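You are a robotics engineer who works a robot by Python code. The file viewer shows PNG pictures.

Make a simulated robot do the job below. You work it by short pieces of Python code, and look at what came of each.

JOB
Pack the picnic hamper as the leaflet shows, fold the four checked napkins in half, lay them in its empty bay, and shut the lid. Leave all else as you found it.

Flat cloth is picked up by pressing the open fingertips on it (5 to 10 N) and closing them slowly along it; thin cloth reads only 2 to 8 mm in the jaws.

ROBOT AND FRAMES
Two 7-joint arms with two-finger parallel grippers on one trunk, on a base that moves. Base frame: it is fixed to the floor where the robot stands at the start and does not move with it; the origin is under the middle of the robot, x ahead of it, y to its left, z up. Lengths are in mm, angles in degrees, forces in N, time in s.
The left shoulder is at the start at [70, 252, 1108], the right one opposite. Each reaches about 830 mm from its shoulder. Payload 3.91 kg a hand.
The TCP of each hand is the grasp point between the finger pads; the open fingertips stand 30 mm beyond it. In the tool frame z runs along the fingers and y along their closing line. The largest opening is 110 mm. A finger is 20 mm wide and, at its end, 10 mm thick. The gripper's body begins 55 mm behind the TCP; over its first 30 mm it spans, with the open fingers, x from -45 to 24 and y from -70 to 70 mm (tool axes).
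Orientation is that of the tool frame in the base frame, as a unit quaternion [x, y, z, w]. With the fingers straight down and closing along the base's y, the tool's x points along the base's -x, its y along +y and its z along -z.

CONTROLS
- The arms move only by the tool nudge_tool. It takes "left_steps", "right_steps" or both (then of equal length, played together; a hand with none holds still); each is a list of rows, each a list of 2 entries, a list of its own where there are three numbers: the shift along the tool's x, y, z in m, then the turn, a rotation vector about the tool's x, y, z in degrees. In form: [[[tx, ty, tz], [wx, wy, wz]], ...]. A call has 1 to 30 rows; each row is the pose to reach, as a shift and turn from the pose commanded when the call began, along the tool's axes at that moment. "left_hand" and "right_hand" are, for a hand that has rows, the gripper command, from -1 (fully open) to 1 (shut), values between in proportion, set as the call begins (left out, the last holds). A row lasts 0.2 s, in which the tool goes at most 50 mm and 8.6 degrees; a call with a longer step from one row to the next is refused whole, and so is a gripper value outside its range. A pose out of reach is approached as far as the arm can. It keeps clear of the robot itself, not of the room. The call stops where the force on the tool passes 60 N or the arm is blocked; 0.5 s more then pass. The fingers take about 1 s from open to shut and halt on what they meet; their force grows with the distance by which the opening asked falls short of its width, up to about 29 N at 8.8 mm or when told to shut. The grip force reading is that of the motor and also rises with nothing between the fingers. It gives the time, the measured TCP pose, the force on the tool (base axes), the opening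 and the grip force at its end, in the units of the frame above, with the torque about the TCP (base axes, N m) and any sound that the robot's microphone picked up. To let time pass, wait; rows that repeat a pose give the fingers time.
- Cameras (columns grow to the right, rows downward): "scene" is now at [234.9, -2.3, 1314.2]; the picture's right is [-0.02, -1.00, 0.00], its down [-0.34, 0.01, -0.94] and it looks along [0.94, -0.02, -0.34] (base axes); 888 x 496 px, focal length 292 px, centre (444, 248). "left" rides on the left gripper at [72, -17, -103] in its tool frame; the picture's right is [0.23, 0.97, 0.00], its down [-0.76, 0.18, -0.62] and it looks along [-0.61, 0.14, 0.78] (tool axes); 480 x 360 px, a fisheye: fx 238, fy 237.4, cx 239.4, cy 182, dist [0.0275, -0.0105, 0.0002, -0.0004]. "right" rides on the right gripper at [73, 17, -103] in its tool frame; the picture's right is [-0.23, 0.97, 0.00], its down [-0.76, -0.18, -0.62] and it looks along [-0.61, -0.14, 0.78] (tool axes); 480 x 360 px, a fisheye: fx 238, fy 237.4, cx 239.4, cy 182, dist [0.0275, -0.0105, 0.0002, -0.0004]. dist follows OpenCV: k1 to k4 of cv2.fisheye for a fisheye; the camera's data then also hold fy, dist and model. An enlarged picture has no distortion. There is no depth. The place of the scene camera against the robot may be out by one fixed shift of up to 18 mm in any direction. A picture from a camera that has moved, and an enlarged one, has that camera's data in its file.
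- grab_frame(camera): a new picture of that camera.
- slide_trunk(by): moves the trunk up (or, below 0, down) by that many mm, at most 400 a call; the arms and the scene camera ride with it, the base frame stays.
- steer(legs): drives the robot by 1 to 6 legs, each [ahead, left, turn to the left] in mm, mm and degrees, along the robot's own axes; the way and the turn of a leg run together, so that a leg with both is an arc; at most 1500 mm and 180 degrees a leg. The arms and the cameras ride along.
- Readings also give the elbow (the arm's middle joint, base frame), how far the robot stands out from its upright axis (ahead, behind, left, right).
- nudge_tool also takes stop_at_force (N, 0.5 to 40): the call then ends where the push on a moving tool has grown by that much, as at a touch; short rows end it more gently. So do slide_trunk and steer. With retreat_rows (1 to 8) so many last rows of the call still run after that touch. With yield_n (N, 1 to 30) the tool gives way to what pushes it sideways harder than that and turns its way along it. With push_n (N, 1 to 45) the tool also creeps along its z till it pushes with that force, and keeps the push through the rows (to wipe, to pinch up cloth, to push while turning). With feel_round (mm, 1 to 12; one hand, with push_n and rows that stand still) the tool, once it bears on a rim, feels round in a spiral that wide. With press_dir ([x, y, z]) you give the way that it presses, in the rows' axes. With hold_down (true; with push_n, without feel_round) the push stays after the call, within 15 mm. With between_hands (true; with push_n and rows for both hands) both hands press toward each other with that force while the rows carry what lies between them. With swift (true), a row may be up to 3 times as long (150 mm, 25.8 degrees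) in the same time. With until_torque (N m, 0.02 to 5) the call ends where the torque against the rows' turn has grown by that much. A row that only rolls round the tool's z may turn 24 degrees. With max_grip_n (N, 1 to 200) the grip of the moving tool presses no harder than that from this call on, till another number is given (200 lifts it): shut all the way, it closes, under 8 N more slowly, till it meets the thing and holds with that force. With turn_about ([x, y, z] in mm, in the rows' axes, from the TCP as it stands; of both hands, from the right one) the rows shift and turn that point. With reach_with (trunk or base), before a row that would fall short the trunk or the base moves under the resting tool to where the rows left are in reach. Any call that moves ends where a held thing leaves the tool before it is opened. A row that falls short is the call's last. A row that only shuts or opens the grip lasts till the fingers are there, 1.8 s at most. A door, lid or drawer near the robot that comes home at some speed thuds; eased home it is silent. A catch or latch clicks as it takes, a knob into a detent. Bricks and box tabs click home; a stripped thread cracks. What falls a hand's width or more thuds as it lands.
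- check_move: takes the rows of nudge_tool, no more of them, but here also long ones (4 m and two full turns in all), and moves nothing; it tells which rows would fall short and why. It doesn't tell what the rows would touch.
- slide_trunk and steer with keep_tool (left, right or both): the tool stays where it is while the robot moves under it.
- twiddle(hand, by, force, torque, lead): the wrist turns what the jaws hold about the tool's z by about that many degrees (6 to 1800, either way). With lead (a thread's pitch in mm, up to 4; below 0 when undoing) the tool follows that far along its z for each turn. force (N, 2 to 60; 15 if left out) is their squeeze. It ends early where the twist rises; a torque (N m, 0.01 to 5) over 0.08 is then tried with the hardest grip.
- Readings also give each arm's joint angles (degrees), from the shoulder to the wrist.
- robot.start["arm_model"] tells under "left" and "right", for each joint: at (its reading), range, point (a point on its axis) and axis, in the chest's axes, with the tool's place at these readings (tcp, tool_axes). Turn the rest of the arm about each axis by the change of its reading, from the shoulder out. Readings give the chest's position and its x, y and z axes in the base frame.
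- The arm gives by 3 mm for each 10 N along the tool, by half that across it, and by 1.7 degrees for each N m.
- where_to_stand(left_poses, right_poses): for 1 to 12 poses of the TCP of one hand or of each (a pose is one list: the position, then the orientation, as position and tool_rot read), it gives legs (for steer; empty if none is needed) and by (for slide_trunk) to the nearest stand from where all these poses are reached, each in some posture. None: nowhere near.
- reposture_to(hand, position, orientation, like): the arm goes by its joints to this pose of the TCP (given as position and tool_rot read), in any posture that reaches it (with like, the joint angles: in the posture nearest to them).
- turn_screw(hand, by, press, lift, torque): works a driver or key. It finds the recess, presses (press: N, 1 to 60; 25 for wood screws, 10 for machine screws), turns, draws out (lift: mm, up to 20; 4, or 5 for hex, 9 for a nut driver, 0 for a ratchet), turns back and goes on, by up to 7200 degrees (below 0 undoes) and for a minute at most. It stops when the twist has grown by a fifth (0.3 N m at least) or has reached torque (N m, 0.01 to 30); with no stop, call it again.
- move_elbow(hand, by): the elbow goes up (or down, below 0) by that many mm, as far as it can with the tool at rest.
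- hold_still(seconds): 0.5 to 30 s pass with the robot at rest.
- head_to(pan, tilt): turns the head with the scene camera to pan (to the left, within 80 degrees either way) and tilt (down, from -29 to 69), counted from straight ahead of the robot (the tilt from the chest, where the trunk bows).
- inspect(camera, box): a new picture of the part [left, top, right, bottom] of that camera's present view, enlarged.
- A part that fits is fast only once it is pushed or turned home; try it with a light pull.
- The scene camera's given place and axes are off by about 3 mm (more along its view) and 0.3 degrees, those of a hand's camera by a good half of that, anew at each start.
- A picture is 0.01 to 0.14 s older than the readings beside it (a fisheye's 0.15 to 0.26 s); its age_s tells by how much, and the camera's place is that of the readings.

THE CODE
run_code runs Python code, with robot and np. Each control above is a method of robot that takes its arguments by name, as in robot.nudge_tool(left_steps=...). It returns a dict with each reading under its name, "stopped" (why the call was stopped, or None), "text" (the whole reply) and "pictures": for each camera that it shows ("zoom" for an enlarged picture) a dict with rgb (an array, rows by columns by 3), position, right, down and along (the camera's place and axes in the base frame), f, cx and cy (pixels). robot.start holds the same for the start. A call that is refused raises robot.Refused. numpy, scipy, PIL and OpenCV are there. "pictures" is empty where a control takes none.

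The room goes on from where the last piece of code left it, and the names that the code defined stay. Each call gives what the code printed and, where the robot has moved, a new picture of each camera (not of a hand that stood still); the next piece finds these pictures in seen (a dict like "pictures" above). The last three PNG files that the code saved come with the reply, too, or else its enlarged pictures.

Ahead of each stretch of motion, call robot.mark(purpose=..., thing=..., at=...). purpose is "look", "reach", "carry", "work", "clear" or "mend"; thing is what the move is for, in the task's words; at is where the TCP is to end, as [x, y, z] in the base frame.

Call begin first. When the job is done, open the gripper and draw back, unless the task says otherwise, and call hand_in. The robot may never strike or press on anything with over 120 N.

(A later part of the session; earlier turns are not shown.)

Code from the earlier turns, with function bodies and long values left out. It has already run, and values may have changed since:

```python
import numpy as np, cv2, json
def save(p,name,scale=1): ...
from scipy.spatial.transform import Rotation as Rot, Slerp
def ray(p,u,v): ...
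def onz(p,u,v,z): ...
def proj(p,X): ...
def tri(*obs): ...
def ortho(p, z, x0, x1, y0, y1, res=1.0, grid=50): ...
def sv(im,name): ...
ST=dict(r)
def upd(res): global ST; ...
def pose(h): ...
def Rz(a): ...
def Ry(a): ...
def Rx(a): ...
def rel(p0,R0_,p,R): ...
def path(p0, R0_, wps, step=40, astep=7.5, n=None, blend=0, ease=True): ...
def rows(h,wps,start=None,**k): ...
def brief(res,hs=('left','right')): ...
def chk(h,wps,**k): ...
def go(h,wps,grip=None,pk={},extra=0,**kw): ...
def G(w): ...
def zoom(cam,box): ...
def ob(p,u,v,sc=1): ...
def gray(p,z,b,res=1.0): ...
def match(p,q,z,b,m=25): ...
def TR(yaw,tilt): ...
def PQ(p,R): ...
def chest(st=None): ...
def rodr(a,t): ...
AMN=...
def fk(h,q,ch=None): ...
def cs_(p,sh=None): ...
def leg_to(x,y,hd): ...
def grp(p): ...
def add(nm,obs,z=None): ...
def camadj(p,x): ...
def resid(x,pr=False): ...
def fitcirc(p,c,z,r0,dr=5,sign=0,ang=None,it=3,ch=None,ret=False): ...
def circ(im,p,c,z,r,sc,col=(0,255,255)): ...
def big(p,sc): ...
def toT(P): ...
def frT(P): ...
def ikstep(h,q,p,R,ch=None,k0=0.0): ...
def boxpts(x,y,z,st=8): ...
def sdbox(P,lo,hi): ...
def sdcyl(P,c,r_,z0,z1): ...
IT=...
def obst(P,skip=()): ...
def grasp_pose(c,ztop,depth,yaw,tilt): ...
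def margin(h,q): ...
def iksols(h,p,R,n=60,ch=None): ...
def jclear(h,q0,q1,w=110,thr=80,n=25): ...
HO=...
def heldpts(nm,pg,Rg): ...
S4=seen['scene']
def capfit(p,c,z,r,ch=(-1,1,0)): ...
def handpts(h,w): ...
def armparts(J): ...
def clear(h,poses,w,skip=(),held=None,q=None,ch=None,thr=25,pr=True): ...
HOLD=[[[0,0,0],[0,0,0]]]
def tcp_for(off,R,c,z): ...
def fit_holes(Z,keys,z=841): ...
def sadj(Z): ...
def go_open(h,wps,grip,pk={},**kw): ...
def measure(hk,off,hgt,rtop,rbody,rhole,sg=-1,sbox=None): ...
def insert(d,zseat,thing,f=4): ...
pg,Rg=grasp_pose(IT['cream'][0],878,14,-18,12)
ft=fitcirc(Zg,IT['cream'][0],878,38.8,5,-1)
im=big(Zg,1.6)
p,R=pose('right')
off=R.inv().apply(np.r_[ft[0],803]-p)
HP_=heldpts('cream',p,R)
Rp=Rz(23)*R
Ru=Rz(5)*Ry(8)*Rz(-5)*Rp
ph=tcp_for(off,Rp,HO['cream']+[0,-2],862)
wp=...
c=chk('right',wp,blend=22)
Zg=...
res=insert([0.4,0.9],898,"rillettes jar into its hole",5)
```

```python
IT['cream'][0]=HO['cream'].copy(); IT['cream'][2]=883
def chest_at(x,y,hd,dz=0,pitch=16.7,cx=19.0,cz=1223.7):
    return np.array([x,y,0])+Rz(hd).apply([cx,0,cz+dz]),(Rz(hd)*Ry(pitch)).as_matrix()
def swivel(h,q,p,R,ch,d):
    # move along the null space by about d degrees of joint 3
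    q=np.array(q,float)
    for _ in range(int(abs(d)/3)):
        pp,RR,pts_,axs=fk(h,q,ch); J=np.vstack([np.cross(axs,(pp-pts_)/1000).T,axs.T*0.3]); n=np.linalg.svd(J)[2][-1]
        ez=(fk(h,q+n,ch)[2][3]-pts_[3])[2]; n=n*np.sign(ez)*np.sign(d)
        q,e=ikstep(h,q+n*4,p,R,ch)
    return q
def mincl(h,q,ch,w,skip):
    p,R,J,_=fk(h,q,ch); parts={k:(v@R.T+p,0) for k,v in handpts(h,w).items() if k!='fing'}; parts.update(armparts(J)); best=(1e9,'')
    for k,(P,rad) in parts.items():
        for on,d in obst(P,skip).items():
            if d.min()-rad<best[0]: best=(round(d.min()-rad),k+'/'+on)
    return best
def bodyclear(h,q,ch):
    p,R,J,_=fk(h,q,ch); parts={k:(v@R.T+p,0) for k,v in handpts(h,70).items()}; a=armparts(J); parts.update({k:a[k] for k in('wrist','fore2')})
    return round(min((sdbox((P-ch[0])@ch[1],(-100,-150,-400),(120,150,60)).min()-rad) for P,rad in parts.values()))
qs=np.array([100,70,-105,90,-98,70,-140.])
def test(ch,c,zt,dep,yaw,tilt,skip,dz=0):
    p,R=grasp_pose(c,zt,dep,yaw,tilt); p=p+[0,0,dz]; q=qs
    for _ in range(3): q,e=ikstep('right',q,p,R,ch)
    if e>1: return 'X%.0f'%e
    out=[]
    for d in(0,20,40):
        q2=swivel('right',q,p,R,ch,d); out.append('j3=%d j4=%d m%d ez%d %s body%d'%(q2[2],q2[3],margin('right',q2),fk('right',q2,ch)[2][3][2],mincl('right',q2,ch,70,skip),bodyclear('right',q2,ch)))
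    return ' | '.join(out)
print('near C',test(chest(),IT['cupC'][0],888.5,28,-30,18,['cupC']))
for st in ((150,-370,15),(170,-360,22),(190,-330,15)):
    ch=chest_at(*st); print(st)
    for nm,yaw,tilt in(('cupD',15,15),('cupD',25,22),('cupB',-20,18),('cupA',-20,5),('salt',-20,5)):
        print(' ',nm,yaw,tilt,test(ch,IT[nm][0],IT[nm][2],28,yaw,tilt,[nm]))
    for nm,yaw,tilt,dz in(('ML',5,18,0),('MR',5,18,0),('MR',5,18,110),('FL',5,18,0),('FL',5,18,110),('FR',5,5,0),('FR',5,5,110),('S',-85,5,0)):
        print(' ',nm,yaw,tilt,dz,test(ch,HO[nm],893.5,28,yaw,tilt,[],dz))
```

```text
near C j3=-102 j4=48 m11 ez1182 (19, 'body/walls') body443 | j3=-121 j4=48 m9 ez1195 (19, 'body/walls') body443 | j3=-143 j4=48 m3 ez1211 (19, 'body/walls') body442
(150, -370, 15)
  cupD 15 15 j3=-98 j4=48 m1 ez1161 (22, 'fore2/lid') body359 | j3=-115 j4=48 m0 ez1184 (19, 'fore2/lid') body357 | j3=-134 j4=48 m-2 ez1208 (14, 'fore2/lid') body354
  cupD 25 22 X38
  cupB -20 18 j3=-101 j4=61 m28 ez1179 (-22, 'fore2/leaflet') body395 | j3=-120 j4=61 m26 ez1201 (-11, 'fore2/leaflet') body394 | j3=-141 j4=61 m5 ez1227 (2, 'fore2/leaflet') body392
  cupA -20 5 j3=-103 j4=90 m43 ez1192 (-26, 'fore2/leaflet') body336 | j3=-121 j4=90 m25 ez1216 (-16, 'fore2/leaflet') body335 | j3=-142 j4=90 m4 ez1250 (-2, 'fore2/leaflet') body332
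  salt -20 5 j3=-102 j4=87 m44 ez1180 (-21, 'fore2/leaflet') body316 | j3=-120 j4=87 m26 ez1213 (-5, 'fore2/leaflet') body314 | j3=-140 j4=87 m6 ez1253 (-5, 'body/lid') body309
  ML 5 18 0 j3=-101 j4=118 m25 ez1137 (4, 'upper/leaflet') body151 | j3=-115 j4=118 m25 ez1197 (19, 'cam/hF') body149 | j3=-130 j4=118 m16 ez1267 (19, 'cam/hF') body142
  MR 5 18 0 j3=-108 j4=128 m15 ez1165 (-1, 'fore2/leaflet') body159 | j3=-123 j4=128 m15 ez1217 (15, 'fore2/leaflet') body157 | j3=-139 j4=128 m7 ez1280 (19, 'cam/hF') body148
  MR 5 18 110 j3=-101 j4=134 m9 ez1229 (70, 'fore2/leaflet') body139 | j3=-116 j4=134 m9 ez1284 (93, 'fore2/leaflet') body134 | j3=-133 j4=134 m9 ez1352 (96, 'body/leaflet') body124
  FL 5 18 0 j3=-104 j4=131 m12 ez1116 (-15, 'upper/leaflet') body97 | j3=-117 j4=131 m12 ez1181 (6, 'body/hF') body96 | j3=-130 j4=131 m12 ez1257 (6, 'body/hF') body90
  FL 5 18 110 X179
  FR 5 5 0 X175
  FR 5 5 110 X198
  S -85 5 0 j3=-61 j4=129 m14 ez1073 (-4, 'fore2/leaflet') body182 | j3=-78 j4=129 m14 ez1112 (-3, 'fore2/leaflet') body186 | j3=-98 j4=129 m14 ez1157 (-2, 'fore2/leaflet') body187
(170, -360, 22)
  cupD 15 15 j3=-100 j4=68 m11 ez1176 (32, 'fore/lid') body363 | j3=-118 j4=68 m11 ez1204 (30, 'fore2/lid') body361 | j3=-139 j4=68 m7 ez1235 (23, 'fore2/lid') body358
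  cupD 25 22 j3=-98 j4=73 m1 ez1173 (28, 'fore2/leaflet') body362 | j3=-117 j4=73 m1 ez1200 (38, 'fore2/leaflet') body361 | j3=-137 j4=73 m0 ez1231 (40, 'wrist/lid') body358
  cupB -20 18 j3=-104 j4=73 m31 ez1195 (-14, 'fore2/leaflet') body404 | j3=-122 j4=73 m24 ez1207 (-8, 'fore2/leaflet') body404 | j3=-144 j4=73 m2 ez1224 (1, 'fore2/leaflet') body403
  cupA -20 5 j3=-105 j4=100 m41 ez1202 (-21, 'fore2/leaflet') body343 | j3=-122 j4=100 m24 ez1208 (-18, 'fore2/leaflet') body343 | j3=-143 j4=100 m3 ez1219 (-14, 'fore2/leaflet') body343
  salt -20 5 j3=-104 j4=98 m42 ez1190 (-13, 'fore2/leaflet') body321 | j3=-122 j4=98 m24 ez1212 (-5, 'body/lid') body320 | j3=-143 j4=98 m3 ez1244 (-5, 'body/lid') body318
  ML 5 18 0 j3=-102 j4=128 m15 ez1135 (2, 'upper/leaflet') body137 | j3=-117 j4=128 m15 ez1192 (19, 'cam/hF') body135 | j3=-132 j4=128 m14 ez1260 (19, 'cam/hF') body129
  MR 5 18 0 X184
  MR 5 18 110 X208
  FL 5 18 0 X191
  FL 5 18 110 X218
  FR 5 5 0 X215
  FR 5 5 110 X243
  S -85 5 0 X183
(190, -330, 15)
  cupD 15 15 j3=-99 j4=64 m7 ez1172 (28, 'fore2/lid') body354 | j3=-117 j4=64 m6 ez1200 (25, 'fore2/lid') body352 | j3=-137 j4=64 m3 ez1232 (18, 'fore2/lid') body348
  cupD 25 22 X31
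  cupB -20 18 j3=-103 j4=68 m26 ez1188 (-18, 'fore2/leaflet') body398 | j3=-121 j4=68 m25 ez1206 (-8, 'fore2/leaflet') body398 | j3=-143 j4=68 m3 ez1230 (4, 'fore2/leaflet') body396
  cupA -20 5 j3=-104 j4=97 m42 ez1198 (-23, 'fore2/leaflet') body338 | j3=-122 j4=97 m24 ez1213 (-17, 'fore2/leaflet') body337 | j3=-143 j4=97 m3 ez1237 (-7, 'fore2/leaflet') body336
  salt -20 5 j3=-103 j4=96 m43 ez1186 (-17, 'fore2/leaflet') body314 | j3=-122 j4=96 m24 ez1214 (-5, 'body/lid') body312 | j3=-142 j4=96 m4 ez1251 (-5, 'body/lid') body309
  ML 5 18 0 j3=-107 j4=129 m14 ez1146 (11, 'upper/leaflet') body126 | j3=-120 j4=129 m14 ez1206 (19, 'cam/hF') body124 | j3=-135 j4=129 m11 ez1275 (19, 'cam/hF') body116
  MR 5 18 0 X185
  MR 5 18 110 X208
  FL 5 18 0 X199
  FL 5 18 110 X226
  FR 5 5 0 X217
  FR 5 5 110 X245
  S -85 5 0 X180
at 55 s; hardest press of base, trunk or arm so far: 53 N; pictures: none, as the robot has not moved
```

```python
def draw_arm(Z,q,ch,sc):
    im=big(Z,sc); p,R,J,ax=fk('right',q,ch); a=ax[4]; 
    # forearm axis passes J[4] along a
    if (J[5]-J[4])@a<0: a=-a
    e1=ax[5]-(ax[5]@a)*a; e1/=np.linalg.norm(e1); e2=np.cross(a,e1); th=np.linspace(0,2*np.pi,50)[:,None]
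    for d,r_,col in((0,40,(0,255,0)),(70,70,(255,0,0)),(110,70,(255,0,255)),(150,60,(0,255,255)),(200,45,(0,255,0))):
        c=J[5]-a*d; uv=proj(Z,c+r_*(np.cos(th)*e1+np.sin(th)*e2)); cv2.polylines(im,[(uv*sc).astype(np.int32)],True,col,1,cv2.LINE_AA)
        uv=proj(Z,[c,c+e1*r_]); cv2.polylines(im,[(uv*sc).astype(np.int32)],False,col,1,cv2.LINE_AA)
    uv=proj(Z,J[[1,3,4,5,6]]); cv2.polylines(im,[(uv*sc).astype(np.int32)],False,(255,255,0),1,cv2.LINE_AA)
    print('axis offset',np.linalg.norm(np.cross(J[5]-J[4],a)),np.linalg.norm(np.cross(J[3]-J[4],a)),(J[5]-J[3])@a)
    return im
sv(draw_arm(sadj(S4),[109.2, 68.0, -94.5, 72.0, -91.4, 80.9, -156.7],chest(),3)[150:800,1250:2350],'a.png')
Sn=robot.grab_frame(camera='scene')['pictures']['scene']
sv(draw_arm(sadj(Sn),ST['right_joint angles'],chest(),3)[400:1400,900:2000],'b.png')
```

```text
axis offset 0.07305280444663804 29.96477993736306 307.1307870628924
axis offset 0.07305333745303552 29.964517037936336 307.1446508630501
at 55 s; hardest press of base, trunk or arm so far: 53 N; pictures: a.png, b.png
```

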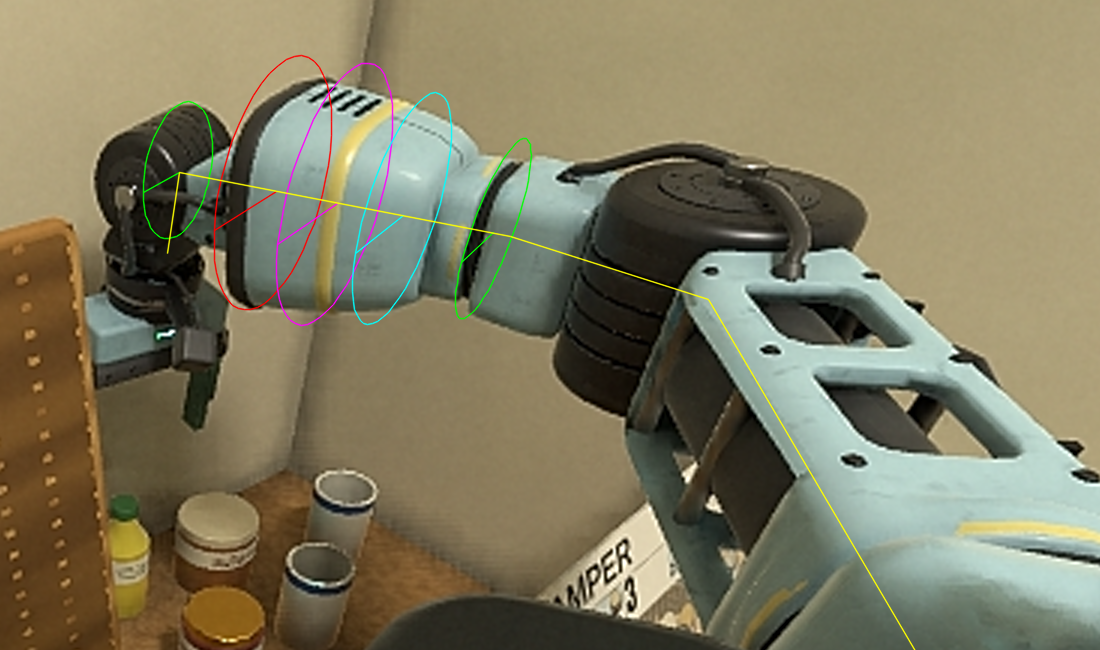

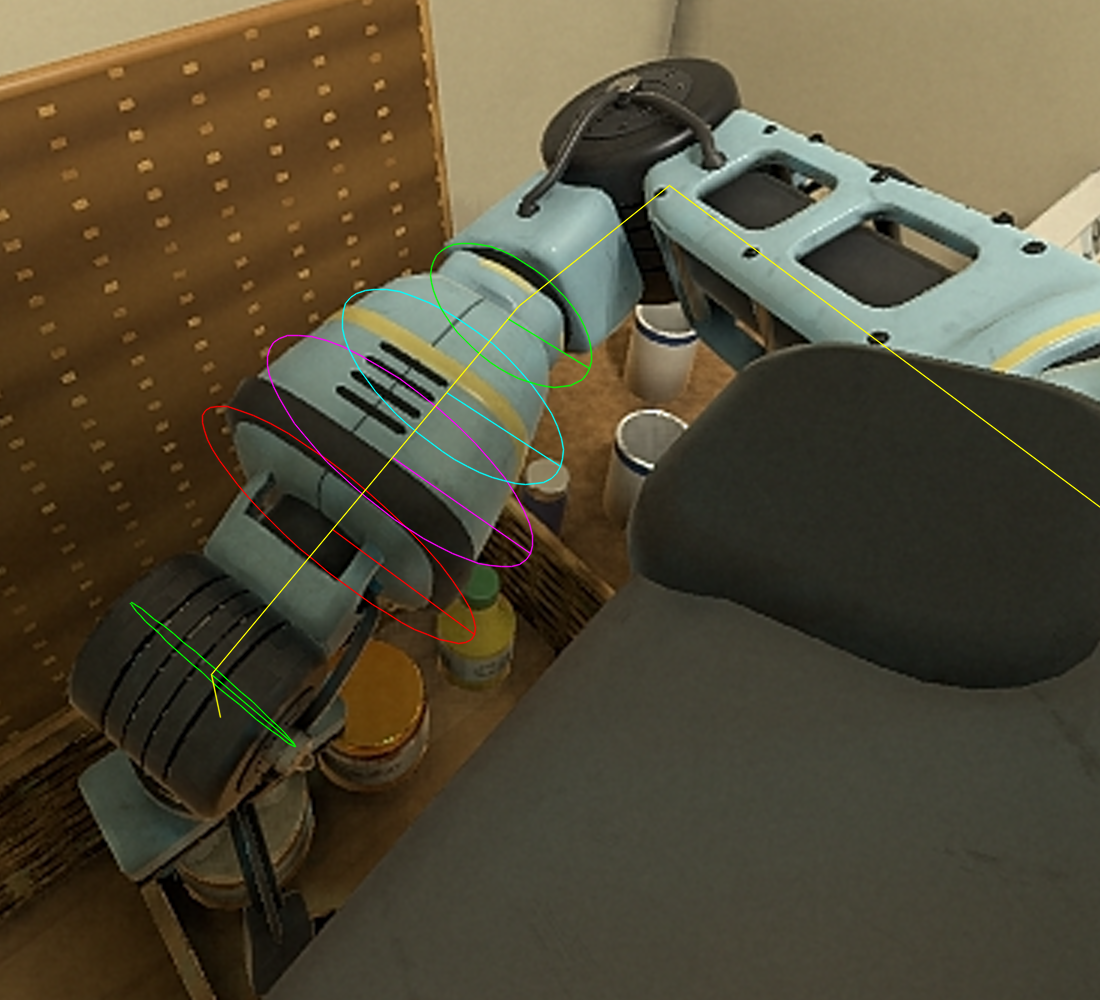

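```python
def armparts(J):
    t=np.linspace(0,1,14)[:,None];a=J[5]-J[4];a=a/np.linalg.norm(a)
    ds=np.arange(0,290,10.);rr=np.interp(ds,[0,40,75,110,150,200,250,290],[50,45,66,62,54,42,48,52])
    return {'wrist':(J[5]+t*(J[6]-J[5])*1.4,48),'fore2':(J[5]-ds[:,None]*a,rr),'elbow':(J[3][None],75),'upper':(J[1]+t*(J[3]-J[1]),66)}
def partclear(parts,skip):
    o={}
    for k,(P,rad) in parts.items():
        for on,d in obst(P,skip).items(): o[(k,on)]=float((d-rad).min())
    return o
def mincl(h,q,ch,w,skip):
    p,R,J,_=fk(h,q,ch); o=partclear(armparts(J),skip); k=min(o,key=o.get); return round(o[k]),k[0]+'/'+k[1]
def bodyclear(h,q,ch):
    p,R,J,_=fk(h,q,ch); parts={k:(v@R.T+p,0) for k,v in handpts(h,70).items()}; a=armparts(J); parts.update({k:a[k] for k in('wrist','fore2')})
    return round(min((sdbox((P-ch[0])@ch[1],(-100,-150,-400),(120,150,60))-rad).min() for P,rad in parts.values()))
def clear(h,poses,w,skip=(),held=None,q=None,ch=None,thr=25,pr=True):
    q=np.array(ST[h+'_joint angles'] if q is None else q,float);HP=handpts(h,w);best={};emax=0;pp,RR=fk(h,q,ch)[:2];RR=Rot.from_matrix(RR);mm=99;mj=0
    if held is not None: HP['held']=held
    for i,(p,R) in enumerate(poses):
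        for p1,R1_ in path(pp,RR,[(p,R)],step=15,astep=4,ease=False): q,e=ikstep(h,q,p1,R1_,ch)
        pp,RR=p,R; emax=max(emax,e); J=fk(h,q,ch)[2]
        mg=np.minimum(q-AMN[h]['rg'][:,0],AMN[h]['rg'][:,1]-q)
        if mg.min()<mm: mm=mg.min();mj=(int(mg.argmin())+1,i)
        if not pr: continue
        parts={k:(R.apply(v)+p,0) for k,v in HP.items()}; parts.update(armparts(J))
        for k,v in partclear(parts,skip).items():
            if v<best.get(k,(1e9,))[0]: best[k]=(round(v),i)
    if pr: print(len(poses),'rows; ik err %.1f'%emax,'margin %.0f'%mm,mj,'q',q.round().astype(int).tolist(),'elbow',J[3].round().tolist(),{k[0]+'/'+k[1]:v for k,v in sorted(best.items(),key=lambda kv:kv[1]) if v[0]<thr})
    return q
def solve(h,p,R,ch,seed):
    pp,RR=fk(h,seed,ch)[:2]; q=seed
    for p1,R1_ in path(pp,Rot.from_matrix(RR),[(p,R)],step=25,astep=6,ease=False): q,e=ikstep(h,q,p1,R1_,ch)
    return q,e
def test(ch,c,zt,dep,yaw,tilt,skip,dz=0):
    p,R=grasp_pose(c,zt,dep,yaw,tilt); p=p+[0,0,dz]
    q,e=solve('right',p,R,ch,np.array([100,65,-105,110,-108,70,-115.]))
    if e>1: return 'X%.0f'%e
    out=[]
    for d in(0,18,33):
        q2=swivel('right',q,p,R,ch,d); out.append('j3=%d j4=%d j7=%d m%d %s b%d'%(q2[2],q2[3],q2[6],margin('right',q2),mincl('right',q2,ch,70,skip),bodyclear('right',q2,ch)))
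    return ' | '.join(out)
for st,kw in (((140,-370,15),{}),((160,-370,15),dict(dz=40,pitch=6,cx=-5)),((200,-330,0),dict(dz=40,pitch=6,cx=-5))):
    ch=chest_at(*st,**kw); print(st,kw)
    for nm,yaw,tilt in(('cupD',5,18),('cupB',-20,12),('cupA',-20,0),('salt',-40,0)):
        print(' ',nm,yaw,tilt,test(ch,IT[nm][0],IT[nm][2],20,yaw,tilt,[nm]))
    for nm,yaw,tilt,dz in(('ML',5,18,0),('MR',5,18,0),('FL',5,12,0),('FL',5,12,110),('FR',5,0,0),('FR',5,0,110),('S',-85,0,0)):
        print(' ',nm,yaw,tilt,dz,test(ch,HO[nm],893.5,20,yaw,tilt,[],dz))
```

```text
(140, -370, 15) {}
  cupD 5 18 j3=-98 j4=51 j7=-156 m15 (19, 'fore2/lid') b328 | j3=-115 j4=50 j7=-156 m15 (16, 'fore2/lid') b322 | j3=-129 j4=50 j7=-158 m13 (13, 'fore2/lid') b315
  cupB -20 12 j3=-100 j4=50 j7=-153 m18 (18, 'fore2/leaflet') b374 | j3=-118 j4=50 j7=-154 m17 (30, 'fore2/leaflet') b371 | j3=-133 j4=50 j7=-156 m13 (39, 'fore2/leaflet') b365
  cupA -20 0 j3=-102 j4=83 j7=-128 m43 (4, 'fore2/leaflet') b378 | j3=-120 j4=83 j7=-129 m26 (13, 'fore2/leaflet') b375 | j3=-135 j4=83 j7=-130 m11 (21, 'fore2/leaflet') b368
  salt -40 0 j3=-100 j4=80 j7=-100 m44 (15, 'fore2/leaflet') b355 | j3=-118 j4=80 j7=-100 m28 (24, 'wrist/lid') b349 | j3=-133 j4=80 j7=-102 m13 (24, 'wrist/lid') b341
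  ML 5 18 0 j3=-103 j4=118 j7=-75 m25 (14, 'elbow/leaflet') b175 | j3=-117 j4=118 j7=-68 m25 (71, 'elbow/leaflet') b174 | j3=-128 j4=118 j7=-62 m18 (76, 'wrist/hF') b172
  MR 5 18 0 j3=-105 j4=127 j7=-81 m16 (18, 'fore2/leaflet') b174 | j3=-120 j4=127 j7=-74 m16 (35, 'fore2/leaflet') b174 | j3=-132 j4=127 j7=-67 m14 (54, 'fore2/leaflet') b171
  FL 5 12 0 j3=-103 j4=129 j7=-63 m14 (0, 'elbow/leaflet') b112 | j3=-116 j4=129 j7=-56 m14 (25, 'wrist/hF') b112 | j3=-126 j4=129 j7=-50 m14 (25, 'wrist/hF') b112
  FL 5 12 110 j3=-94 j4=134 j7=-62 m9 (77, 'elbow/leaflet') b80 | j3=-107 j4=134 j7=-59 m9 (132, 'wrist/hF') b80 | j3=-117 j4=134 j7=-58 m9 (132, 'wrist/hF') b80
  FR 5 0 0 j3=-104 j4=133 j7=-80 m10 (32, 'fore2/leaflet') b119 | j3=-120 j4=133 j7=-76 m10 (41, 'wrist/hF') b119 | j3=-131 j4=133 j7=-72 m10 (41, 'wrist/hF') b119
  FR 5 0 110 j3=-96 j4=138 j7=-79 m5 (95, 'elbow/leaflet') b88 | j3=-111 j4=138 j7=-79 m5 (126, 'fore2/leaflet') b88 | j3=-123 j4=138 j7=-80 m5 (141, 'wrist/hF') b88
  S -85 0 0 j3=-99 j4=128 j7=-10 m15 (5, 'fore2/leaflet') b205 | j3=-116 j4=128 j7=-8 m15 (8, 'fore2/leaflet') b205 | j3=-130 j4=128 j7=-6 m15 (14, 'fore2/leaflet') b205
(160, -370, 15) {'dz': 40, 'pitch': 6, 'cx': -5}
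  cupD 5 18 j3=-101 j4=43 j7=-159 m12 (14, 'fore2/lid') b316 | j3=-118 j4=43 j7=-160 m11 (12, 'fore2/lid') b314 | j3=-132 j4=43 j7=-162 m9 (9, 'fore2/lid') b310
  cupB -20 12 j3=-104 j4=43 j7=-155 m16 (30, 'fore2/leaflet') b364 | j3=-122 j4=43 j7=-157 m14 (41, 'fore2/leaflet') b362 | j3=-136 j4=43 j7=-159 m10 (49, 'fore2/leaflet') b358
  cupA -20 0 j3=-108 j4=79 j7=-129 m38 (15, 'fore2/leaflet') b372 | j3=-126 j4=79 j7=-129 m20 (24, 'fore2/leaflet') b369 | j3=-140 j4=79 j7=-131 m6 (32, 'fore2/leaflet') b362
  salt -40 0 j3=-105 j4=75 j7=-101 m41 (24, 'wrist/lid') b348 | j3=-123 j4=75 j7=-101 m23 (24, 'wrist/lid') b345 | j3=-137 j4=75 j7=-103 m9 (24, 'wrist/lid') b337
  ML 5 18 0 j3=-108 j4=113 j7=-73 m30 (44, 'fore2/leaflet') b169 | j3=-122 j4=113 j7=-65 m24 (76, 'wrist/hF') b169 | j3=-133 j4=113 j7=-58 m13 (76, 'wrist/hF') b169
  MR 5 18 0 j3=-111 j4=122 j7=-78 m21 (28, 'fore2/leaflet') b154 | j3=-126 j4=122 j7=-70 m20 (46, 'fore2/leaflet') b154 | j3=-137 j4=122 j7=-62 m9 (64, 'fore2/leaflet') b154
  FL 5 12 0 j3=-109 j4=124 j7=-63 m19 (25, 'wrist/hF') b89 | j3=-122 j4=124 j7=-54 m19 (25, 'wrist/hF') b89 | j3=-132 j4=124 j7=-47 m14 (25, 'wrist/hF') b89
  FL 5 12 110 j3=-101 j4=132 j7=-61 m11 (105, 'elbow/leaflet') b78 | j3=-114 j4=132 j7=-57 m11 (132, 'wrist/hF') b78 | j3=-124 j4=132 j7=-54 m11 (132, 'wrist/hF') b78
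  FR 5 0 0 j3=-111 j4=128 j7=-79 m15 (41, 'wrist/hF') b101 | j3=-125 j4=128 j7=-73 m15 (41, 'wrist/hF') b101 | j3=-137 j4=128 j7=-68 m9 (41, 'wrist/hF') b101
  FR 5 0 110 j3=-103 j4=136 j7=-79 m7 (115, 'fore2/leaflet') b89 | j3=-118 j4=136 j7=-77 m7 (135, 'fore2/leaflet') b89 | j3=-130 j4=136 j7=-76 m7 (141, 'wrist/hF') b89
  S -85 0 0 j3=-105 j4=124 j7=-9 m19 (8, 'fore2/leaflet') b185 | j3=-122 j4=124 j7=-6 m19 (12, 'fore2/leaflet') b185 | j3=-135 j4=124 j7=-2 m11 (18, 'fore2/leaflet') b185
(200, -330, 0) {'dz': 40, 'pitch': 6, 'cx': -5}
  cupD 5 18 X43
  cupB -20 12 X7
  cupA -20 0 j3=-105 j4=69 j7=-137 m34 (8, 'fore2/leaflet') b339 | j3=-123 j4=69 j7=-138 m23 (19, 'fore2/leaflet') b335 | j3=-137 j4=69 j7=-141 m9 (28, 'fore2/leaflet') b327
  salt -40 0 j3=-103 j4=66 j7=-109 m43 (18, 'fore2/leaflet') b314 | j3=-120 j4=66 j7=-110 m26 (24, 'wrist/lid') b310 | j3=-133 j4=66 j7=-112 m13 (24, 'wrist/lid') b303
  ML 5 18 0 j3=-109 j4=112 j7=-80 m31 (44, 'fore2/leaflet') b137 | j3=-122 j4=112 j7=-71 m24 (76, 'wrist/hF') b137 | j3=-131 j4=112 j7=-64 m15 (76, 'wrist/hF') b137
  MR 5 18 0 j3=-110 j4=120 j7=-86 m23 (38, 'fore2/leaflet') b144 | j3=-125 j4=120 j7=-77 m21 (52, 'fore2/leaflet') b144 | j3=-135 j4=120 j7=-69 m11 (68, 'fore2/leaflet') b144
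  FL 5 12 0 j3=-110 j4=124 j7=-70 m19 (25, 'wrist/hF') b55 | j3=-122 j4=124 j7=-61 m19 (25, 'wrist/hF') b55 | j3=-130 j4=124 j7=-53 m16 (25, 'wrist/hF') b55
  FL 5 12 110 j3=-101 j4=133 j7=-68 m10 (109, 'elbow/leaflet') b44 | j3=-112 j4=133 j7=-63 m10 (132, 'wrist/hF') b44 | j3=-121 j4=133 j7=-59 m10 (132, 'wrist/hF') b44
  FR 5 0 0 j3=-111 j4=126 j7=-88 m17 (41, 'wrist/hF') b90 | j3=-125 j4=126 j7=-82 m17 (41, 'wrist/hF') b90 | j3=-135 j4=126 j7=-77 m11 (41, 'wrist/hF') b90
  FR 5 0 110 j3=-103 j4=134 j7=-87 m9 (122, 'fore2/leaflet') b79 | j3=-117 j4=134 j7=-85 m9 (141, 'fore2/leaflet') b79 | j3=-128 j4=134 j7=-85 m9 (141, 'wrist/hF') b79
  S -85 0 0 j3=-104 j4=120 j7=-18 m23 (16, 'fore2/leaflet') b182 | j3=-120 j4=120 j7=-14 m23 (19, 'fore2/leaflet') b182 | j3=-133 j4=120 j7=-11 m13 (24, 'fore2/leaflet') b182
at 55 s; hardest press of base, trunk or arm so far: 53 N; pictures: none, as the robot has not moved
```

```python
p,R=pose('right')
pg,Rg=grasp_pose([899,-948],888.5,22,-32,17)
wp=[(p+[-2,0,105],TR(5,7)),([660,-450,1012],TR(3,3)),([668,-580,1015],TR(0,3)),([715,-740,1025],TR(-14,6)),(pg+[-22,14,78],Rg)]
q=clear('right',path(p,R,wp,blend=18),84,skip=['cream'],thr=30); c=chk('right',wp,blend=18)
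q=clear('right',[(pg,Rg)],84,skip=['cupC'],q=q,thr=40)
if 'every row' in c['text']:
    robot.mark(purpose="clear",thing="rillettes jar, then on to the far cup",at=list(wp[-1][0]))
    go_open('right',wp,G(84),pk=dict(blend=18))
    Za=zoom('right',[170,30,310,170]); ft=fitcirc(Za,[899,-948],888.5,30,7,-1); print(ft)
    im=big(Za,1.6)
    for z,r_ in((888.5,30),(803,30)): circ(im,Za,ft[0],z,r_,1.6)
    sv(im,'a.png')
```

```text
20 rows; ik err 0.0 margin 2 (4, 6) q [106, 85, -101, 65, -93, 64, -151] elbow [528.0, -843.0, 1211.0] {'fing/gold': (3, 0), 'fing/div': (21, 0), 'fore2/lid': (26, 0)}
20 rows: every row is in reach
1 rows; ik err 0.0 margin 12 (7, 0) q [94, 75, -105, 47, -80, 52, -160] elbow [577.0, -813.0, 1185.0] {'body/walls': (16, 0), 'fing/walls': (36, 0)}
t=59.7 stopped=None
 right p=[871.5, -931.3, 974.1] q=[0.272, 0.951, -0.039, 0.143] F=[0.3, 0.2, 0.3] T=[-0.01, 0.04, -0.03] open=83.7 gf=0.1
   j=[98.6, 85.7, -93.1, 65.7, -94.1, 64.4, -151.0] elbow=[525.0, -844.0, 1209.0] 
   right joints allow a turn about the tool's z of: [320.0, -20.0] | hardest press of base, trunk or arm so far: 53 N
(array([ 900.4, -951.7]), np.float64(60.5), 0.15, 90)
at 60 s; hardest press of base, trunk or arm so far: 53 N; pictures: scene, right, a.png
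```

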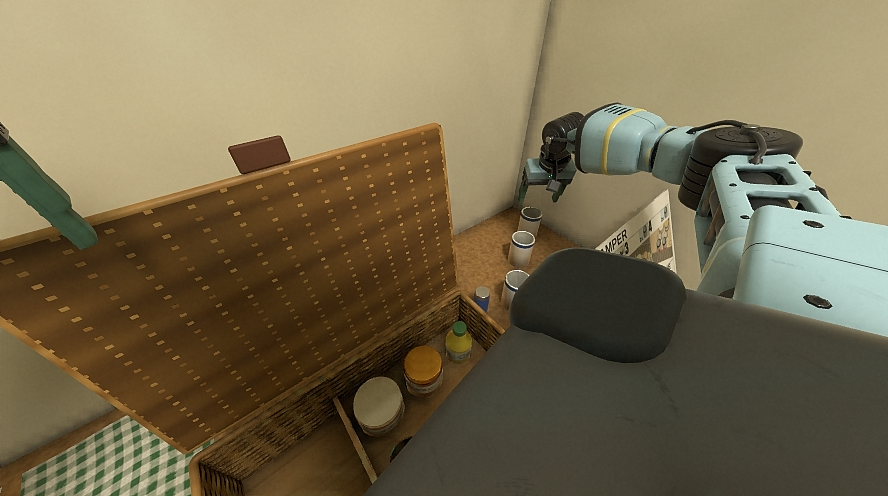

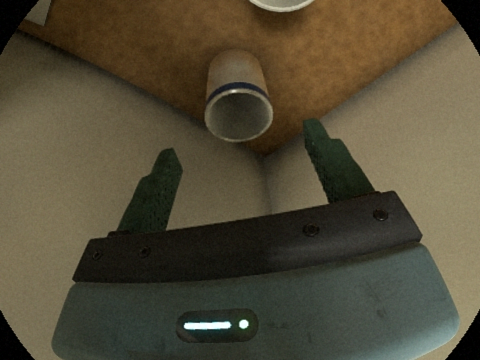

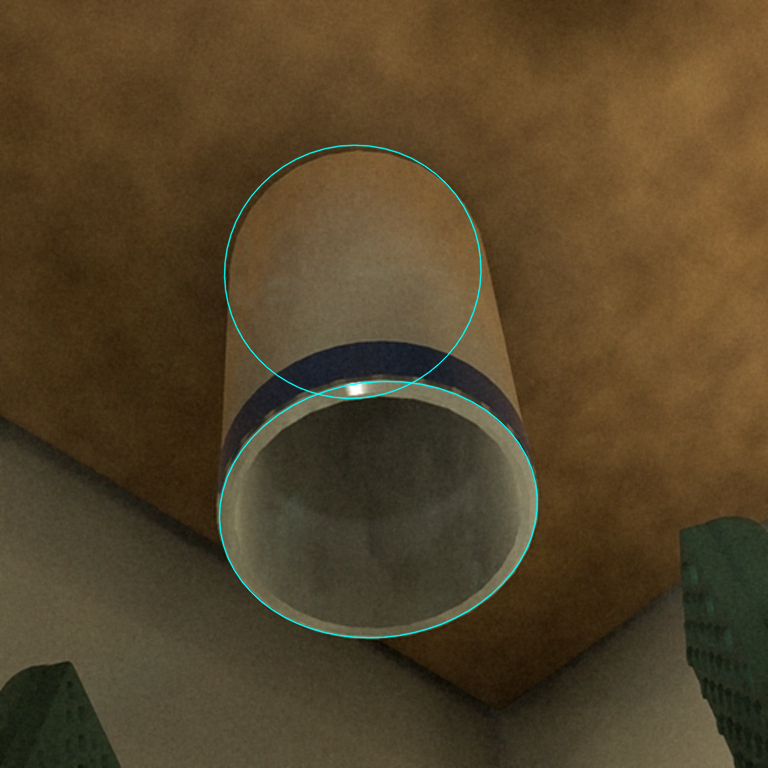

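```python
IT['cupC'][0]=np.array([900.0,-951.5])
pg,Rg=grasp_pose(IT['cupC'][0],888.5,22,-32,17)
wp=[(pg+[-4,2,42],Rg),(pg,Rg)]
robot.mark(purpose="reach",thing="first cup",at=list(pg))
go('right',wp,pk=dict(step=25,blend=10))
res=upd(robot.nudge_tool(right_steps=HOLD,right_hand=1,max_grip_n=20)); brief(res,('right',))
def inhand(nm,ztop,r_,sg=-1):
    Zg=zoom('right',[150,40,330,210]); ft=fitcirc(Zg,IT[nm][0],ztop,r_,5,sg); print(ft)
    im=big(Zg,1.5);circ(im,Zg,ft[0],ztop,r_,1.5);circ(im,Zg,ft[0],803,r_,1.5);sv(im,'a.png')
    p,R=pose('right'); IT[nm][0]=ft[0]; return R.inv().apply(np.r_[ft[0],803]-p),heldpts(nm,p,R)
off,HP_=inhand('cupC',888.5,30); print(off)
p,R=pose('right'); Rc=R
wp=[(p+[-10,10,120],R),([830,-740,1110],Rz(15)*R)]
clear('right',path(p,R,wp,blend=25),60,skip=['cupC'],held=HP_,thr=30); c=chk('right',wp,blend=25)
```

```text
t=61.2 stopped=None
 right p=[895.1, -948.7, 894.3] q=[0.272, 0.951, -0.044, 0.143] F=[-0.2, 0.2, 0.3] T=[0.0, -0.02, -0.01] open=83.7 gf=0.1
   j=[87.1, 74.4, -94.6, 46.1, -83.4, 53.3, -160.4] elbow=[575.9, -812.9, 1175.9] 
   right joints allow a turn about the tool's z of: [330.0, -10.0] | hardest press of base, trunk or arm so far: 53 N
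t=62.3 stopped=None
 right p=[895.1, -948.7, 895.0] q=[0.272, 0.95, -0.045, 0.144] F=[0.4, 0.1, 0.4] T=[0.01, 0.03, -0.01] open=59.8 gf=19.1
   j=[87.2, 74.5, -94.6, 46.3, -83.6, 53.4, -160.3] elbow=[576.0, -813.0, 1177.0] 
   right joints allow a turn about the tool's z of: [330.0, -10.0] | hardest press of base, trunk or arm so far: 53 N
(array([ 898.6, -952.2]), np.float64(60.8), 0.37, 90)
[22.84284885 -0.45238805 89.25524971]
10 rows; ik err 0.1 margin 14 (7, 0) q [111, 90, -82, 106, -100, 91, -133] elbow [504.0, -853.0, 1225.0] {'body/walls': (15, 0), 'held/table': (24, 0)}
10 rows: every row is in reach
at 62 s; hardest press of base, trunk or arm so far: 53 N; pictures: scene, right, a.png
```

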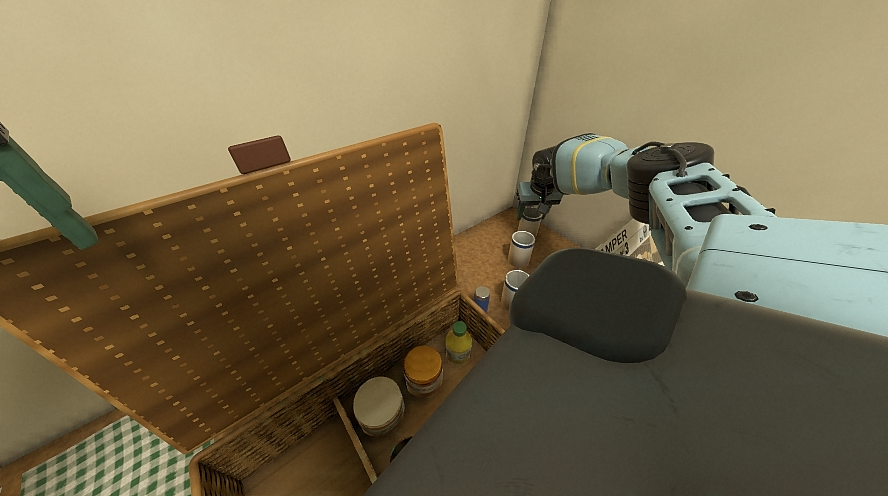

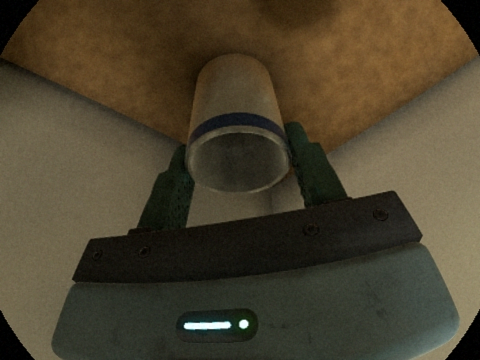

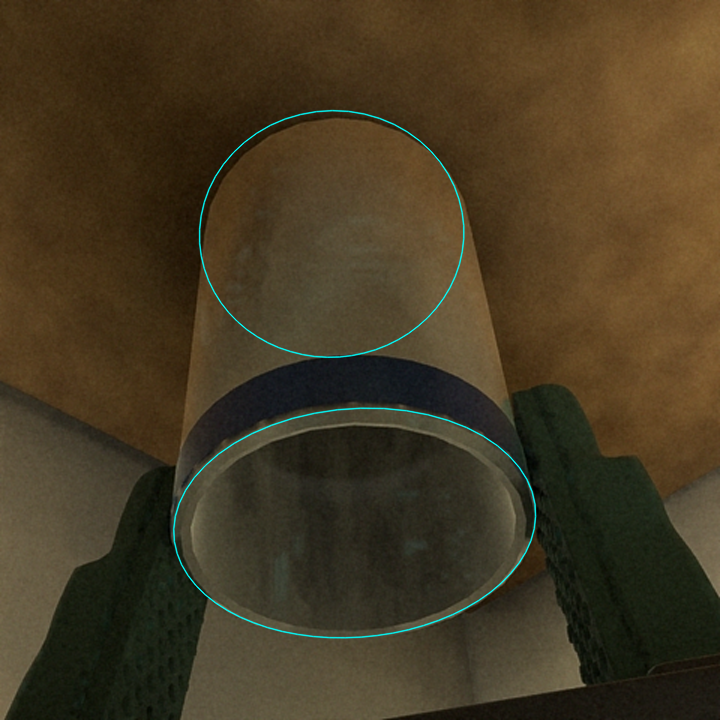

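```python
robot.mark(purpose="carry",thing="first cup to the middle row",at=[830,-740,1110])
go('right',wp,pk=dict(blend=25,step=38))
lg=leg_to(152,-362,15); print(lg)
robot.mark(purpose="carry",thing="first cup, stepping back",at=[696,-796,1110])
r=upd(robot.steer(legs=[lg])); brief(r); print(r['robot x, y, heading'],r['chest position'])
p,R=pose('right')
Rp=Rz(5+32)*Rc
for hk in('ML','MR'):
    ph=tcp_for(off,Rp,HO[hk]+[0,-1],862)
    wp=[([655,-600,1090],Rz(-10)*Rp),(np.r_[ph[:2]+[5,-25],1050],Rp),(ph,Rp)]
    clear('right',path(p,R,wp,blend=30),60,skip=['cupC'],held=HP_,thr=30); c=chk('right',wp,blend=30)
```

```text
t=65.0 stopped=None
 right p=[831.6, -741.8, 1111.8] q=[0.147, 0.978, -0.024, 0.145] F=[0.1, -0.1, -0.3] T=[0.02, 0.02, -0.01] open=59.8 gf=19.6
   j=[105.6, 89.4, -75.9, 104.8, -99.2, 91.1, -133.7] elbow=[506.1, -851.9, 1224.9] 
   right joints allow a turn about the tool's z of: [300.0, -30.0] | hardest press of base, trunk or arm so far: 53 N
[-144.2625337699714, -19.113381445151234, 0.0]
t=66.9 stopped=None
 left p=[570.9, -203.1, 1279.6] q=[-0.129, 0.992, 0.0, 0.001] F=[-0.1, -0.2, -0.2] T=[0.04, -0.01, 0.0] open=110.0 gf=0.0
   j=[125.0, 13.8, -70.3, 82.9, -73.8, 115.2, -104.2] elbow=[412.1, 22.9, 1332.0]
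 right p=[698.4, -796.3, 1111.0] q=[0.147, 0.978, -0.023, 0.148] F=[0.1, 0.1, -0.3] T=[0.0, 0.0, -0.02] open=59.8 gf=18.9
   j=[105.4, 89.6, -75.9, 105.2, -99.4, 90.8, -133.5] elbow=[371.0, -908.1, 1225.0] 
   hardest press of base, trunk or arm so far: 53 N
[155.2, -357.9, 14.9] [172.4, -355.5, 1224.0]
15 rows; ik err 0.2 margin 13 (4, 9) q [93, 32, -92, 124, -121, 93, -78] elbow [575.0, -665.0, 1147.0] {'elbow/leaflet': (6, 14), 'upper/leaflet': (15, 14), 'fore2/leaflet': (19, 14), 'held/plate': (21, 14), 'held/cream': (22, 13), 'held/div': (26, 14)}
15 rows: every row is in reach
13 rows; ik err 0.2 margin 7 (4, 9) q [91, 49, -90, 134, -123, 90, -86] elbow [538.0, -760.0, 1153.0] {'held/plate': (21, 12), 'fing/leaflet': (27, 6), 'held/gold': (28, 12)}
13 rows: every row is in reach
at 67 s; hardest press of base, trunk or arm so far: 53 N; pictures: scene, right, left
```

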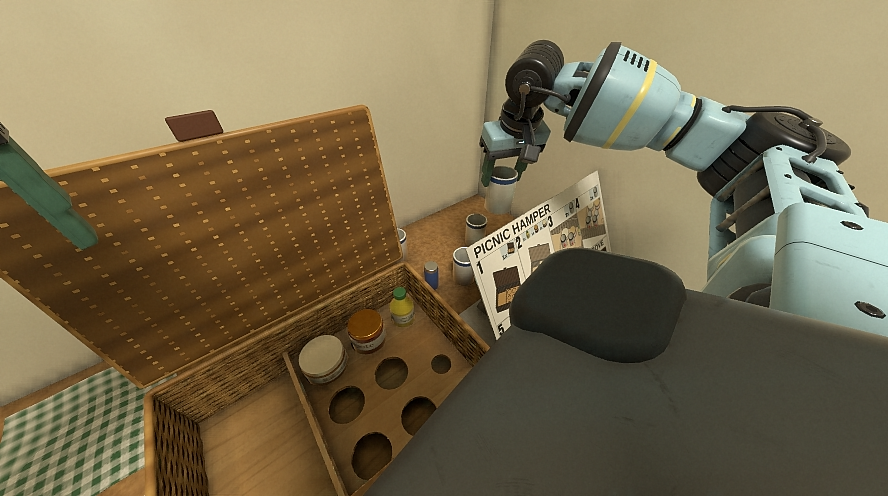

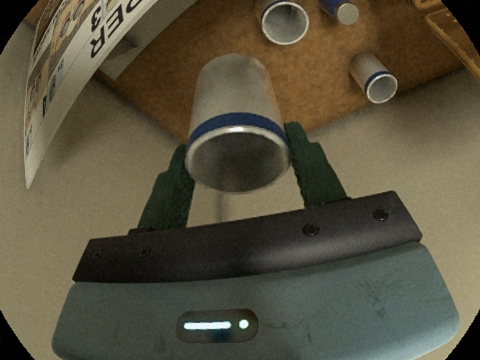

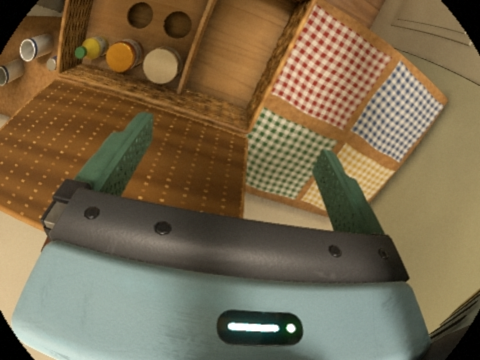

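```python
p,R=pose('right'); q0=np.array(ST['right_joint angles'])
for d in (30,45,57):
    q=swivel('right',q0,p,R,None,d); print(d,q.round(),fk('right',q)[2][3].round())
    ph=tcp_for(off,Rp,HO['ML']+[0,-1],862)
    wp=[([655,-600,1090],Rz(-10)*Rp),(np.r_[ph[:2]+[5,-25],1050],Rp),(ph,Rp),(ph-[0,0,54],Rp)]
    q=clear('right',path(p,R,wp,blend=20),64,skip=['cupC'],q=q,thr=25)
    pg,Rg=grasp_pose(IT['cupD'][0],888.5,22,3,17)
    wp=[(ph+[0,0,60],Rp),([650,-600,1040],TR(0,10)),([730,-715,1040],TR(0,12)),([840,-680,1010],Rg),(pg+[-8,-3,70],Rg),(pg,Rg)]
    q=clear('right',path(ph-[0,0,54],Rp,wp,blend=20),80,skip=['cupC','cupD'],q=q,thr=25)
pl,Rl=pose('left')
clear('left',path(pl,Rl,[([480,-20,1220],TR(10,10))]),110,thr=100)
```

```text
30 [ 134.   90. -104.  105.  -99.   90. -134.] [ 372. -907. 1226.]
16 rows; ik err 0.1 margin 13 (4, 8) q [106, 27, -115, 121, -122, 75, -68] elbow [587.0, -637.0, 1201.0] {'fing/div': (13, 15), 'cam/hF': (22, 15)}
21 rows; ik err 0.1 margin 14 (4, 5) q [101, 42, -110, 56, -88, 53, -152] elbow [563.0, -722.0, 1184.0] {'fore2/lid': (13, 18), 'cam/lid': (13, 20), 'wrist/lid': (15, 18), 'body/leaflet': (17, 7), 'fing/div': (22, 0), 'body/lid': (23, 17)}
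45 [ 148.   90. -118.  105.  -99.   90. -134.] [ 372. -907. 1227.]
16 rows; ik err 0.1 margin 13 (4, 8) q [113, 23, -124, 121, -119, 68, -64] elbow [589.0, -617.0, 1238.0] {'fing/div': (13, 15), 'cam/hF': (22, 15)}
21 rows; ik err 0.1 margin 14 (4, 5) q [106, 40, -121, 56, -80, 49, -152] elbow [567.0, -714.0, 1201.0] {'fore2/lid': (13, 18), 'cam/lid': (13, 20), 'wrist/lid': (15, 18), 'body/leaflet': (17, 7), 'fing/div': (22, 0), 'body/lid': (23, 17)}
57 [ 159.   89. -130.  105.  -99.   90. -133.] [ 371. -907. 1227.]
16 rows; ik err 0.1 margin 12 (1, 0) q [118, 20, -129, 121, -117, 62, -60] elbow [587.0, -600.0, 1264.0] {'fing/div': (13, 15), 'cam/hF': (22, 15)}
21 rows; ik err 0.1 margin 11 (3, 12) q [109, 39, -128, 56, -74, 46, -153] elbow [570.0, -708.0, 1211.0] {'fore2/lid': (13, 18), 'cam/lid': (13, 20), 'wrist/lid': (15, 18), 'body/leaflet': (17, 7), 'fing/div': (22, 0), 'body/lid': (23, 17)}
7 rows; ik err 0.2 margin 0 (6, 0) q [116, 52, -65, 118, -78, 111, -117] elbow [276.0, 188.0, 1265.0] {}
at 67 s; hardest press of base, trunk or arm so far: 53 N; pictures: none, as the robot has not moved
```

```python
def rows2(wl,wr,pk={},n=None):
    a=path(*pose('left'),wl,**pk);b=path(*pose('right'),wr,**pk); n=n or max(len(a),len(b))
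    return rows('left',wl,n=n,**pk),rows('right',wr,n=n,**pk)
def go2(wl,wr,pk={},n=None,gl=None,gr=None,test=False,extra=0,**kw):
    a,b=rows2(wl,wr,pk,n); a+=[a[-1]]*extra; b+=[b[-1]]*extra
    if test:
        c=robot.check_move(left_steps=a,right_steps=b); print(len(a),c['text']); return 'every row' in c['text']
    if gl is not None: kw['left_hand']=gl
    if gr is not None: kw['right_hand']=gr
    res=upd(robot.nudge_tool(left_steps=a,right_steps=b,**kw)); brief(res); return res
ph=tcp_for(off,Rp,HO['ML']+[0,-1],862)
wr=[([655,-600,1090],Rz(-10)*Rp),(np.r_[ph[:2]+[0,-5],1025],Rp)]
wl=[([490,-40,1230],TR(12,16))]
clear('left',path(*pose('left'),wl),110,thr=100); clear('right',path(p,R,wr,blend=30),60,skip=['cupC'],held=HP_,thr=40)
if go2(wl,wr,dict(blend=30),test=True):
    robot.mark(purpose="carry",thing="first cup to the middle left hole",at=list(ph))
    go2(wl,wr,dict(blend=30))
    r=upd(robot.move_elbow(hand='right',by=110)); brief(r,('right',))
    clear('right',path(*pose('right'),[(ph,Rp),(ph-[0,0,54],Rp)]),60,skip=['cupC'],thr=40)
```

```text
6 rows; ik err 0.2 margin 1 (6, 0) q [118, 50, -65, 120, -82, 109, -112] elbow [287.0, 180.0, 1275.0] {}
13 rows; ik err 0.2 margin 13 (4, 8) q [100, 33, -85, 127, -111, 99, -78] elbow [580.0, -668.0, 1185.0] {'held/leaflet': (34, 5), 'fing/leaflet': (34, 6), 'held/hR': (34, 7)}
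13 every row is in reach
t=70.0 stopped=None
 left p=[489.3, -40.7, 1231.0] q=[-0.102, 0.985, 0.014, 0.137] F=[-0.2, -0.2, -0.1] T=[0.03, -0.03, 0.0] open=110.0 gf=0.0
   j=[133.0, 52.3, -83.5, 119.8, -76.6, 98.7, -113.9] elbow=[257.9, 182.0, 1321.0]
 right p=[565.4, -364.9, 1024.7] q=[-0.043, 0.988, 0.002, 0.151] F=[0.5, 0.1, 0.2] T=[0.01, 0.1, -0.01] open=59.8 gf=18.9
   j=[99.0, 32.6, -84.4, 127.0, -111.2, 99.4, -78.3] elbow=[579.0, -667.1, 1181.0] 
   left joints allow a turn about the tool's z of: [60.0, -290.0] | right joints allow a turn about the tool's z of: [250.0, -100.0] | hardest press of base, trunk or arm so far: 53 N
t=71.4 stopped=None
 right p=[565.1, -365.2, 1025.0] q=[-0.043, 0.988, 0.003, 0.15] F=[0.1, 0.0, 0.2] T=[0.01, 0.04, 0.0] open=59.8 gf=19.1
   j=[123.3, 30.2, -109.3, 127.2, -101.9, 78.1, -72.0] elbow=[575.1, -657.0, 1294.0] 
   hardest press of base, trunk or arm so far: 53 N
5 rows; ik err 0.2 margin 17 (4, 0) q [109, 25, -119, 121, -120, 72, -66] elbow [588.0, -629.0, 1217.0] {'fing/div': (15, 4), 'cam/hF': (22, 4), 'fing/plate': (27, 4)}
at 71 s; hardest press of base, trunk or arm so far: 53 N; pictures: scene, right, left
```

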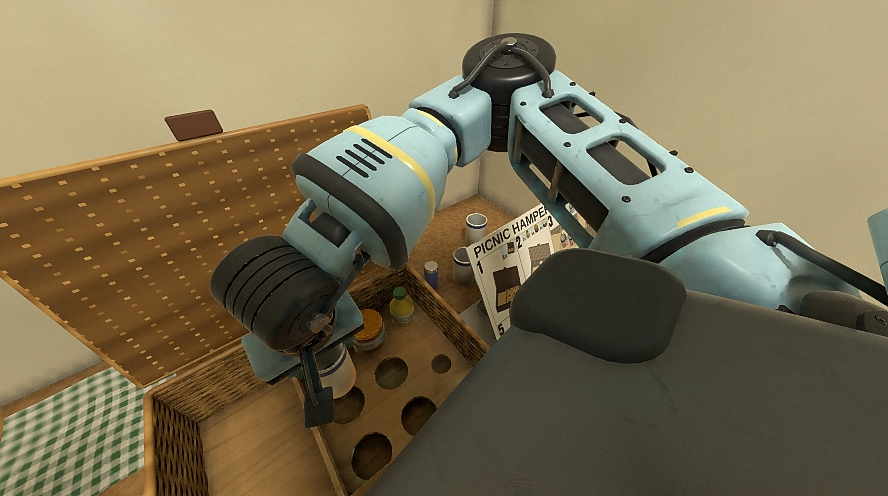

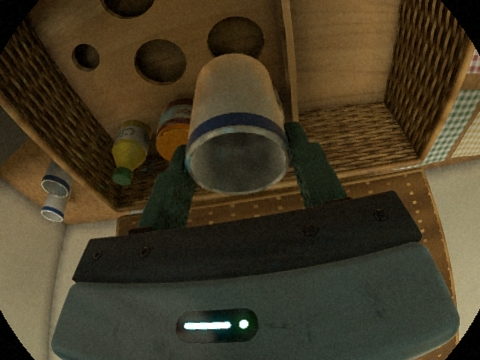

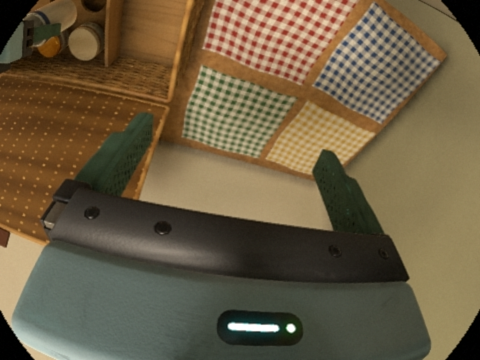

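```python
Zh=zoom('right',[60,0,300,110])
b,t,h,Zg=measure('ML',off,85.5,30,30,31.7)
for k,r_ in(('MR',31.7),('S',19.7),('FR',31.7),('FL',31.7)):
    try: print(k,HO[k],fitcirc(Zh,HO[k],841,r_,6,1))
    except Exception as e: print(k,'fail')
for z in (0,3,6): print('base',z,fitcirc(Zg,b,b[2]+z,29.5,4,0,ang=5+np.arange(120,240,2)))
Zl=zoom('left',[0,0,130,70]); im=big(Zl,1.8)
circ(im,Zl,b,b[2],30,1.8,(255,0,0));circ(im,Zl,b,b[2]+85.5,30,1.8,(255,0,0));circ(im,Zl,HO['ML'],841,31.7,1.8);sv(im,'c.png')
```

```text
model [ 569.8 -365.9  933. ] top (array([ 569.6, -366. ]), np.float64(60.8), 0.32, 90) hole (array([ 571.2, -358.6]), np.float64(64.1), 0.06, 56)
MR [ 578.7 -449.1] (array([ 577.6, -450.1]), np.float64(63.7), 0.14, 90)
S [ 541.8 -537.6] (array([ 538.7, -538.6]), np.float64(39.6), 0.13, 90)
FR [ 486. -457.] (array([ 482.3, -457.2]), np.float64(63.7), 0.11, 90)
FL [ 478.  -367.5] (array([ 475., -366.]), np.float64(63.1), 0.26, 65)
base 0 (array([ 571.4, -365.3]), np.float64(60.3), 0.09, 60)
base 3 (array([ 569.5, -365.2]), np.float64(59.3), 0.07, 60)
base 6 (array([ 567.5, -365. ]), np.float64(58.2), 0.02, 60)
at 71 s; hardest press of base, trunk or arm so far: 53 N; pictures: a.png, b.png, c.png
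```

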